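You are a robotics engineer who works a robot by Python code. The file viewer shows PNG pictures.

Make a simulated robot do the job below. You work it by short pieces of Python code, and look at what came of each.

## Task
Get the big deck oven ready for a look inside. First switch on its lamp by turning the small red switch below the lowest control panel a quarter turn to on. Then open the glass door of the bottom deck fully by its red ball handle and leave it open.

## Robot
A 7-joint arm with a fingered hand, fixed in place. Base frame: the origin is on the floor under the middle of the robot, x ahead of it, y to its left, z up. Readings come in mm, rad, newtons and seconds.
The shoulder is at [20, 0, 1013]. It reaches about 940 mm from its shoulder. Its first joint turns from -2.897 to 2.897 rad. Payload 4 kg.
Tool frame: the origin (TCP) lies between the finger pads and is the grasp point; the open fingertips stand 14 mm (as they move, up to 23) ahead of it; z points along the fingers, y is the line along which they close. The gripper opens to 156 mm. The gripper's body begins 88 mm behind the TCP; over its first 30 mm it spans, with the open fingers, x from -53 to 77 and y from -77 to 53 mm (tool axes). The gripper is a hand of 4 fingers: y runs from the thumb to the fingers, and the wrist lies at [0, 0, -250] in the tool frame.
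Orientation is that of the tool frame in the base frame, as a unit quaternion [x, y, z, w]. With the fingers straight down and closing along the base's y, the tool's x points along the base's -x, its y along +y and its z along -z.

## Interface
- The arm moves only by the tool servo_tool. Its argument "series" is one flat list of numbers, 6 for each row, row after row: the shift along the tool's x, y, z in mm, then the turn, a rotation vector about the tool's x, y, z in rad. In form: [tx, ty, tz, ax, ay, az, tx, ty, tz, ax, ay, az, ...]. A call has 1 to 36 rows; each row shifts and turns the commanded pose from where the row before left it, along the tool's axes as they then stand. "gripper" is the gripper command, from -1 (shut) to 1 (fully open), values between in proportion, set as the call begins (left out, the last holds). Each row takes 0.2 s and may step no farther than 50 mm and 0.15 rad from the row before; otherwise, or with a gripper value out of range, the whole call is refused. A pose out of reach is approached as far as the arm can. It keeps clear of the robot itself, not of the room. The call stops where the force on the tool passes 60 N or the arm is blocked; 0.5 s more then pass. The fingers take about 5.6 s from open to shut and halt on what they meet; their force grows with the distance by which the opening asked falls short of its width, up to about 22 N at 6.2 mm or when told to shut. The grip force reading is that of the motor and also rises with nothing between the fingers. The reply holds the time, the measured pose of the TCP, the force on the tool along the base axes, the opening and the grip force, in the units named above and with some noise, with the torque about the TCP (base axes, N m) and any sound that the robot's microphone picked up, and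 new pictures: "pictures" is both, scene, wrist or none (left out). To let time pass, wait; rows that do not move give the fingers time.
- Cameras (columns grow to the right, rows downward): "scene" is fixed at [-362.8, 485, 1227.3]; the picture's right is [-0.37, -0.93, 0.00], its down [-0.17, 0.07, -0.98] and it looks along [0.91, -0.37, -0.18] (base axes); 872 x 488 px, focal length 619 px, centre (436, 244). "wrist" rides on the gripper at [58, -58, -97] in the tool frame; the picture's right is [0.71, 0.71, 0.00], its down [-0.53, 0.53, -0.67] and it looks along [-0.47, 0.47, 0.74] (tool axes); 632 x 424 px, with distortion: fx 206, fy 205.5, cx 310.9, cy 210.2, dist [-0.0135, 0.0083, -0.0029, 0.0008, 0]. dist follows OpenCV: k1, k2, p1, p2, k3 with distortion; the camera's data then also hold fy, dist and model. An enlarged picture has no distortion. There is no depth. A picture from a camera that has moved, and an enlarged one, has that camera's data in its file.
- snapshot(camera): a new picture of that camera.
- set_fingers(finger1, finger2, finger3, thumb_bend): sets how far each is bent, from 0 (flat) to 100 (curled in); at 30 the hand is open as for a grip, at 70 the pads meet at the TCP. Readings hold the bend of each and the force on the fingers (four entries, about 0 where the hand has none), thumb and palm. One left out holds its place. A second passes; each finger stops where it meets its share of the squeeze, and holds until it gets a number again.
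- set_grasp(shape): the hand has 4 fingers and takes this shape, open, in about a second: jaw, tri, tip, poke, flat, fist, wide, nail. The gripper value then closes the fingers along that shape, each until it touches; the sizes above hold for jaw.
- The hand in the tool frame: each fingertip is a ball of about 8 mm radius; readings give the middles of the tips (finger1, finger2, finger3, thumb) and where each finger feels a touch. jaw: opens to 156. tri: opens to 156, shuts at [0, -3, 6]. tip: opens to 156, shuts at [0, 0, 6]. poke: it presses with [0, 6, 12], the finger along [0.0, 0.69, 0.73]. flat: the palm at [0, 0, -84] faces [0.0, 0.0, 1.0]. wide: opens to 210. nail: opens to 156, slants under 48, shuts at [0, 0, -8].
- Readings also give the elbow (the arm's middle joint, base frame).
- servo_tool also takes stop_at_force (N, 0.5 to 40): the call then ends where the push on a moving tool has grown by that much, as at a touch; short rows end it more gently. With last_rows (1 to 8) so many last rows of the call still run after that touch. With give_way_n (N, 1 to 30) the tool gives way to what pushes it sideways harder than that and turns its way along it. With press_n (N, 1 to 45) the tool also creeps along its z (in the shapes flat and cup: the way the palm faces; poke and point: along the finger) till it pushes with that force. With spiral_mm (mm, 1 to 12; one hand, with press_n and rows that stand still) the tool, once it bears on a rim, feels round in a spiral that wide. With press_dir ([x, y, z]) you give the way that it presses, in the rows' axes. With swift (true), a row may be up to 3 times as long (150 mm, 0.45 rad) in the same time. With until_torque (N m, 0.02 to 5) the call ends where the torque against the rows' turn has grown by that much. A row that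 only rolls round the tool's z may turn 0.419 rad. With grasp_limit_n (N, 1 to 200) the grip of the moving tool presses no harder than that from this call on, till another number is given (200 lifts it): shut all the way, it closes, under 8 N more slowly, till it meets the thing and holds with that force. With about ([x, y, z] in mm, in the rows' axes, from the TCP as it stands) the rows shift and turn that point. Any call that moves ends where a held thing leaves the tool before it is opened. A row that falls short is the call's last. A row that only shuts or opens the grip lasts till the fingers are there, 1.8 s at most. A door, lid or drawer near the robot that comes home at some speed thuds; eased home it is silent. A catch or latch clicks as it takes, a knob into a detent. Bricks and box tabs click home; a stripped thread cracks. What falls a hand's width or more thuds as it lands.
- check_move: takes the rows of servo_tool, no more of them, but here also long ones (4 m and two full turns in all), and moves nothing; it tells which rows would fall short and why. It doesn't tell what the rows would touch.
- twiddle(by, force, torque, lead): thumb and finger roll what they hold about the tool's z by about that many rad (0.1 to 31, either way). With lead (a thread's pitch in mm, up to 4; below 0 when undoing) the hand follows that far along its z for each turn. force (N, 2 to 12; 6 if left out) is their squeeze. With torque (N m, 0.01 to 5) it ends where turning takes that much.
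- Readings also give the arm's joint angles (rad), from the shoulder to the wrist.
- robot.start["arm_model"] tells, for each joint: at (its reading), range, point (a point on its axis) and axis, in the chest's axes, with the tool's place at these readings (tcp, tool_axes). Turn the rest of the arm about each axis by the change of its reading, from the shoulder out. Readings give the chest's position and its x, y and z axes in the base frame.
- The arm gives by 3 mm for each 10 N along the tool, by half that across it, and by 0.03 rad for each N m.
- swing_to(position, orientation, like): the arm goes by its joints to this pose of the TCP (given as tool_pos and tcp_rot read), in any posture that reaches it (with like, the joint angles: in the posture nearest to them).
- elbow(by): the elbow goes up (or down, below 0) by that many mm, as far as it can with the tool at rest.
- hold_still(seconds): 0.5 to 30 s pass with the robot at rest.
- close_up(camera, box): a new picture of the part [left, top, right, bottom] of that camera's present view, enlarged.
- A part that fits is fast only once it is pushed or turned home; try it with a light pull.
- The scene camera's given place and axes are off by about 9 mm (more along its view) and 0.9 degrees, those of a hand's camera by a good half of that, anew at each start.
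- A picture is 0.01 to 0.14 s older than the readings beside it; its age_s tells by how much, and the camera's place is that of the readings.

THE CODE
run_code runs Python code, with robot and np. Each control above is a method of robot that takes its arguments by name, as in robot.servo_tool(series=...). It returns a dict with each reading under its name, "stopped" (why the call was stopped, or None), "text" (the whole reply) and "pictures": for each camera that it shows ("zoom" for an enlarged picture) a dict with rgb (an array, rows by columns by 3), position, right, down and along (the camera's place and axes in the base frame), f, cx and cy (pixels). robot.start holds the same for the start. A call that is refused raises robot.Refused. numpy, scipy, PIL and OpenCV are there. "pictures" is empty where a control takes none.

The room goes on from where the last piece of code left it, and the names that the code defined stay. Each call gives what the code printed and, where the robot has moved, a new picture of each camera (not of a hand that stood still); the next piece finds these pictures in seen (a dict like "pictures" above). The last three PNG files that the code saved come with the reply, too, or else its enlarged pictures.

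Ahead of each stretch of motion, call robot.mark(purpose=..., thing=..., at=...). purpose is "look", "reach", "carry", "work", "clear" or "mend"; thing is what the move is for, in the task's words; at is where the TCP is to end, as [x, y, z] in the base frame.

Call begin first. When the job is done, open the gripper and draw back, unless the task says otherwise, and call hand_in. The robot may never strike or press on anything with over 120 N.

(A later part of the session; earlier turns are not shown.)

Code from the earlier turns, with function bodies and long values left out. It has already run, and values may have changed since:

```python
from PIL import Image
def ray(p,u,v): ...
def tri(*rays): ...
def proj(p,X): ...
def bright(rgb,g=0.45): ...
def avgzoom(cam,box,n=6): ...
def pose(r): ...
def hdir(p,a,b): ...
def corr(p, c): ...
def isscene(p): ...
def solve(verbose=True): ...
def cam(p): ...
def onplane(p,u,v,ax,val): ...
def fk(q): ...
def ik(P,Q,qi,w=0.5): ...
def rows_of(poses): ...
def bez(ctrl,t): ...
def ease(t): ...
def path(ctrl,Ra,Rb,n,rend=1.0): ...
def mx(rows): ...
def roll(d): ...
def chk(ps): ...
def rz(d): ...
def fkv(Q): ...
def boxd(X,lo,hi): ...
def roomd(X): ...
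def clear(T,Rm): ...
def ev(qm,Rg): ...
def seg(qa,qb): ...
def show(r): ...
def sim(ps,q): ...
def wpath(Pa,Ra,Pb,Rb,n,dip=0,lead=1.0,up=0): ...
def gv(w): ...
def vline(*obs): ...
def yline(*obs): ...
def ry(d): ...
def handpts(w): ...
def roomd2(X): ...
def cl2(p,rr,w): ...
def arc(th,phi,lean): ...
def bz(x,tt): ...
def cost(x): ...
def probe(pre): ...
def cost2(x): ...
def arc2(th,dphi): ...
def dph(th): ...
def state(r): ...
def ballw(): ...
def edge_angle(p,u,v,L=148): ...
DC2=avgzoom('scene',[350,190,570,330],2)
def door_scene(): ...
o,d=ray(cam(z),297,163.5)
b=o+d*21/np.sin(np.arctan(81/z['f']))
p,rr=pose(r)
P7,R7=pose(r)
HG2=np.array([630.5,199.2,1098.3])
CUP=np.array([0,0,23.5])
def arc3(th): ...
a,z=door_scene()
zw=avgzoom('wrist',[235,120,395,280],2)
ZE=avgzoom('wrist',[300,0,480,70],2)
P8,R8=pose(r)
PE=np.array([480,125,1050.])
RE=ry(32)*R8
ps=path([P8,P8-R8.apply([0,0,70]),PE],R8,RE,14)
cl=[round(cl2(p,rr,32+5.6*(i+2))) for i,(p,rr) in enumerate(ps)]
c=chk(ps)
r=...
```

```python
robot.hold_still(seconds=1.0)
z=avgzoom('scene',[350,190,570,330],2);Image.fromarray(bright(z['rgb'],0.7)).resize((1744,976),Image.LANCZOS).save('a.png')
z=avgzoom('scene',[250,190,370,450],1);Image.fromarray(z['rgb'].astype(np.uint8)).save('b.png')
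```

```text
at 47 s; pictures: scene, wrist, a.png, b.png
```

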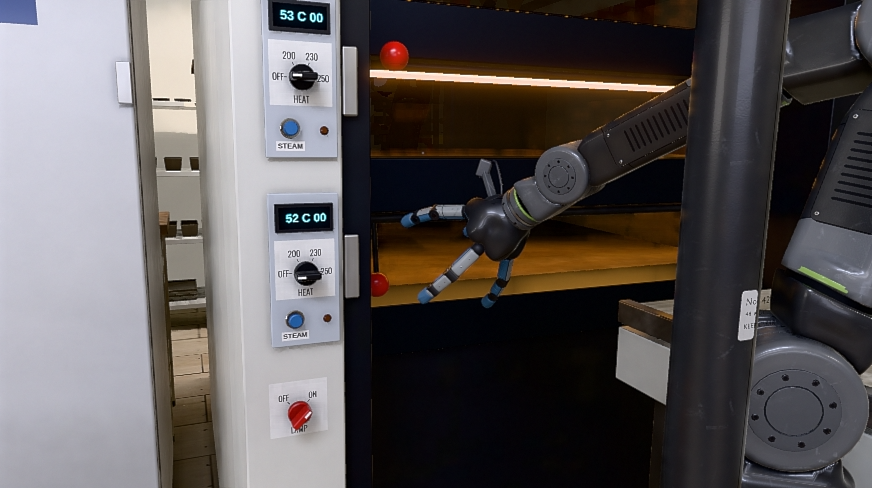

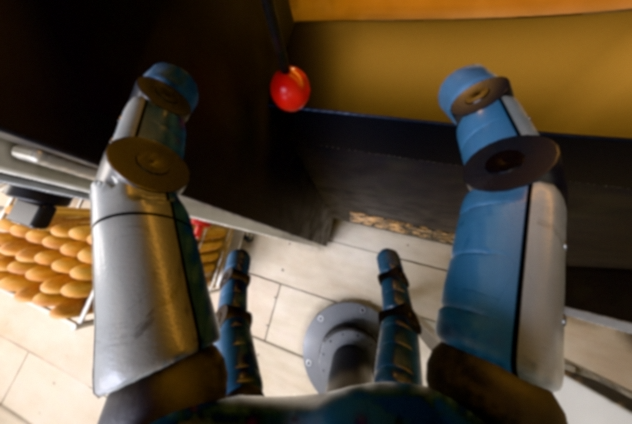

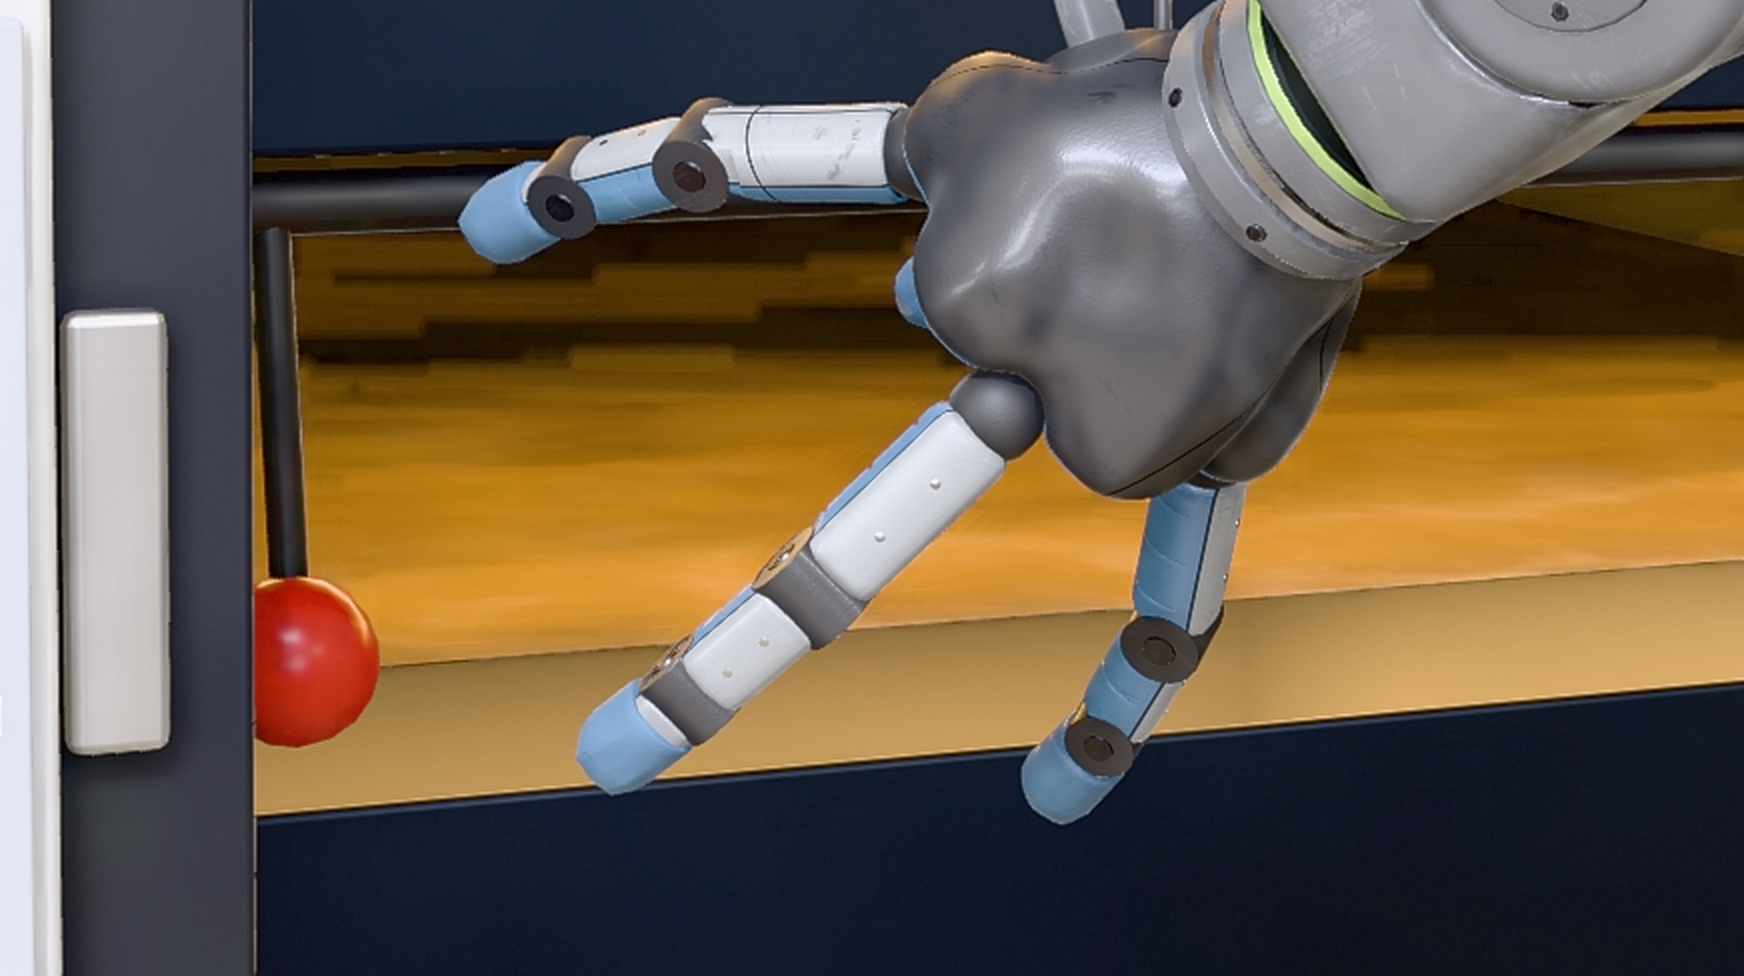

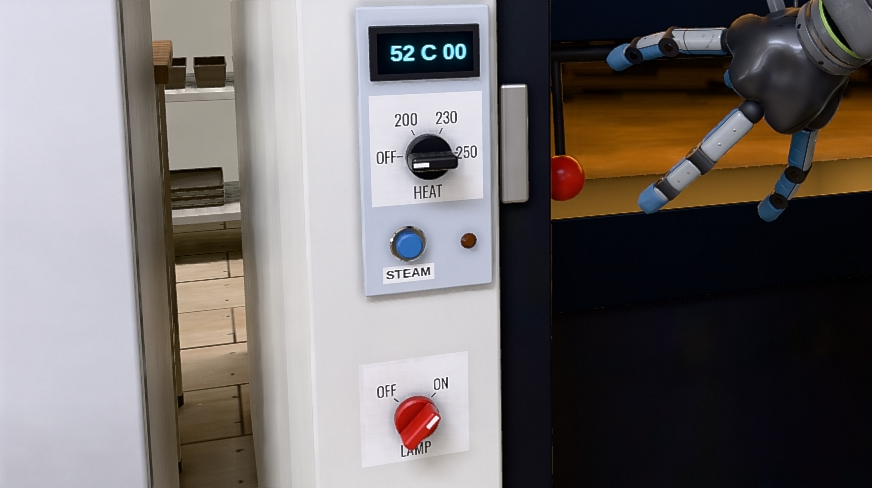

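Request:
hand_in()

```text
Handed in.
```

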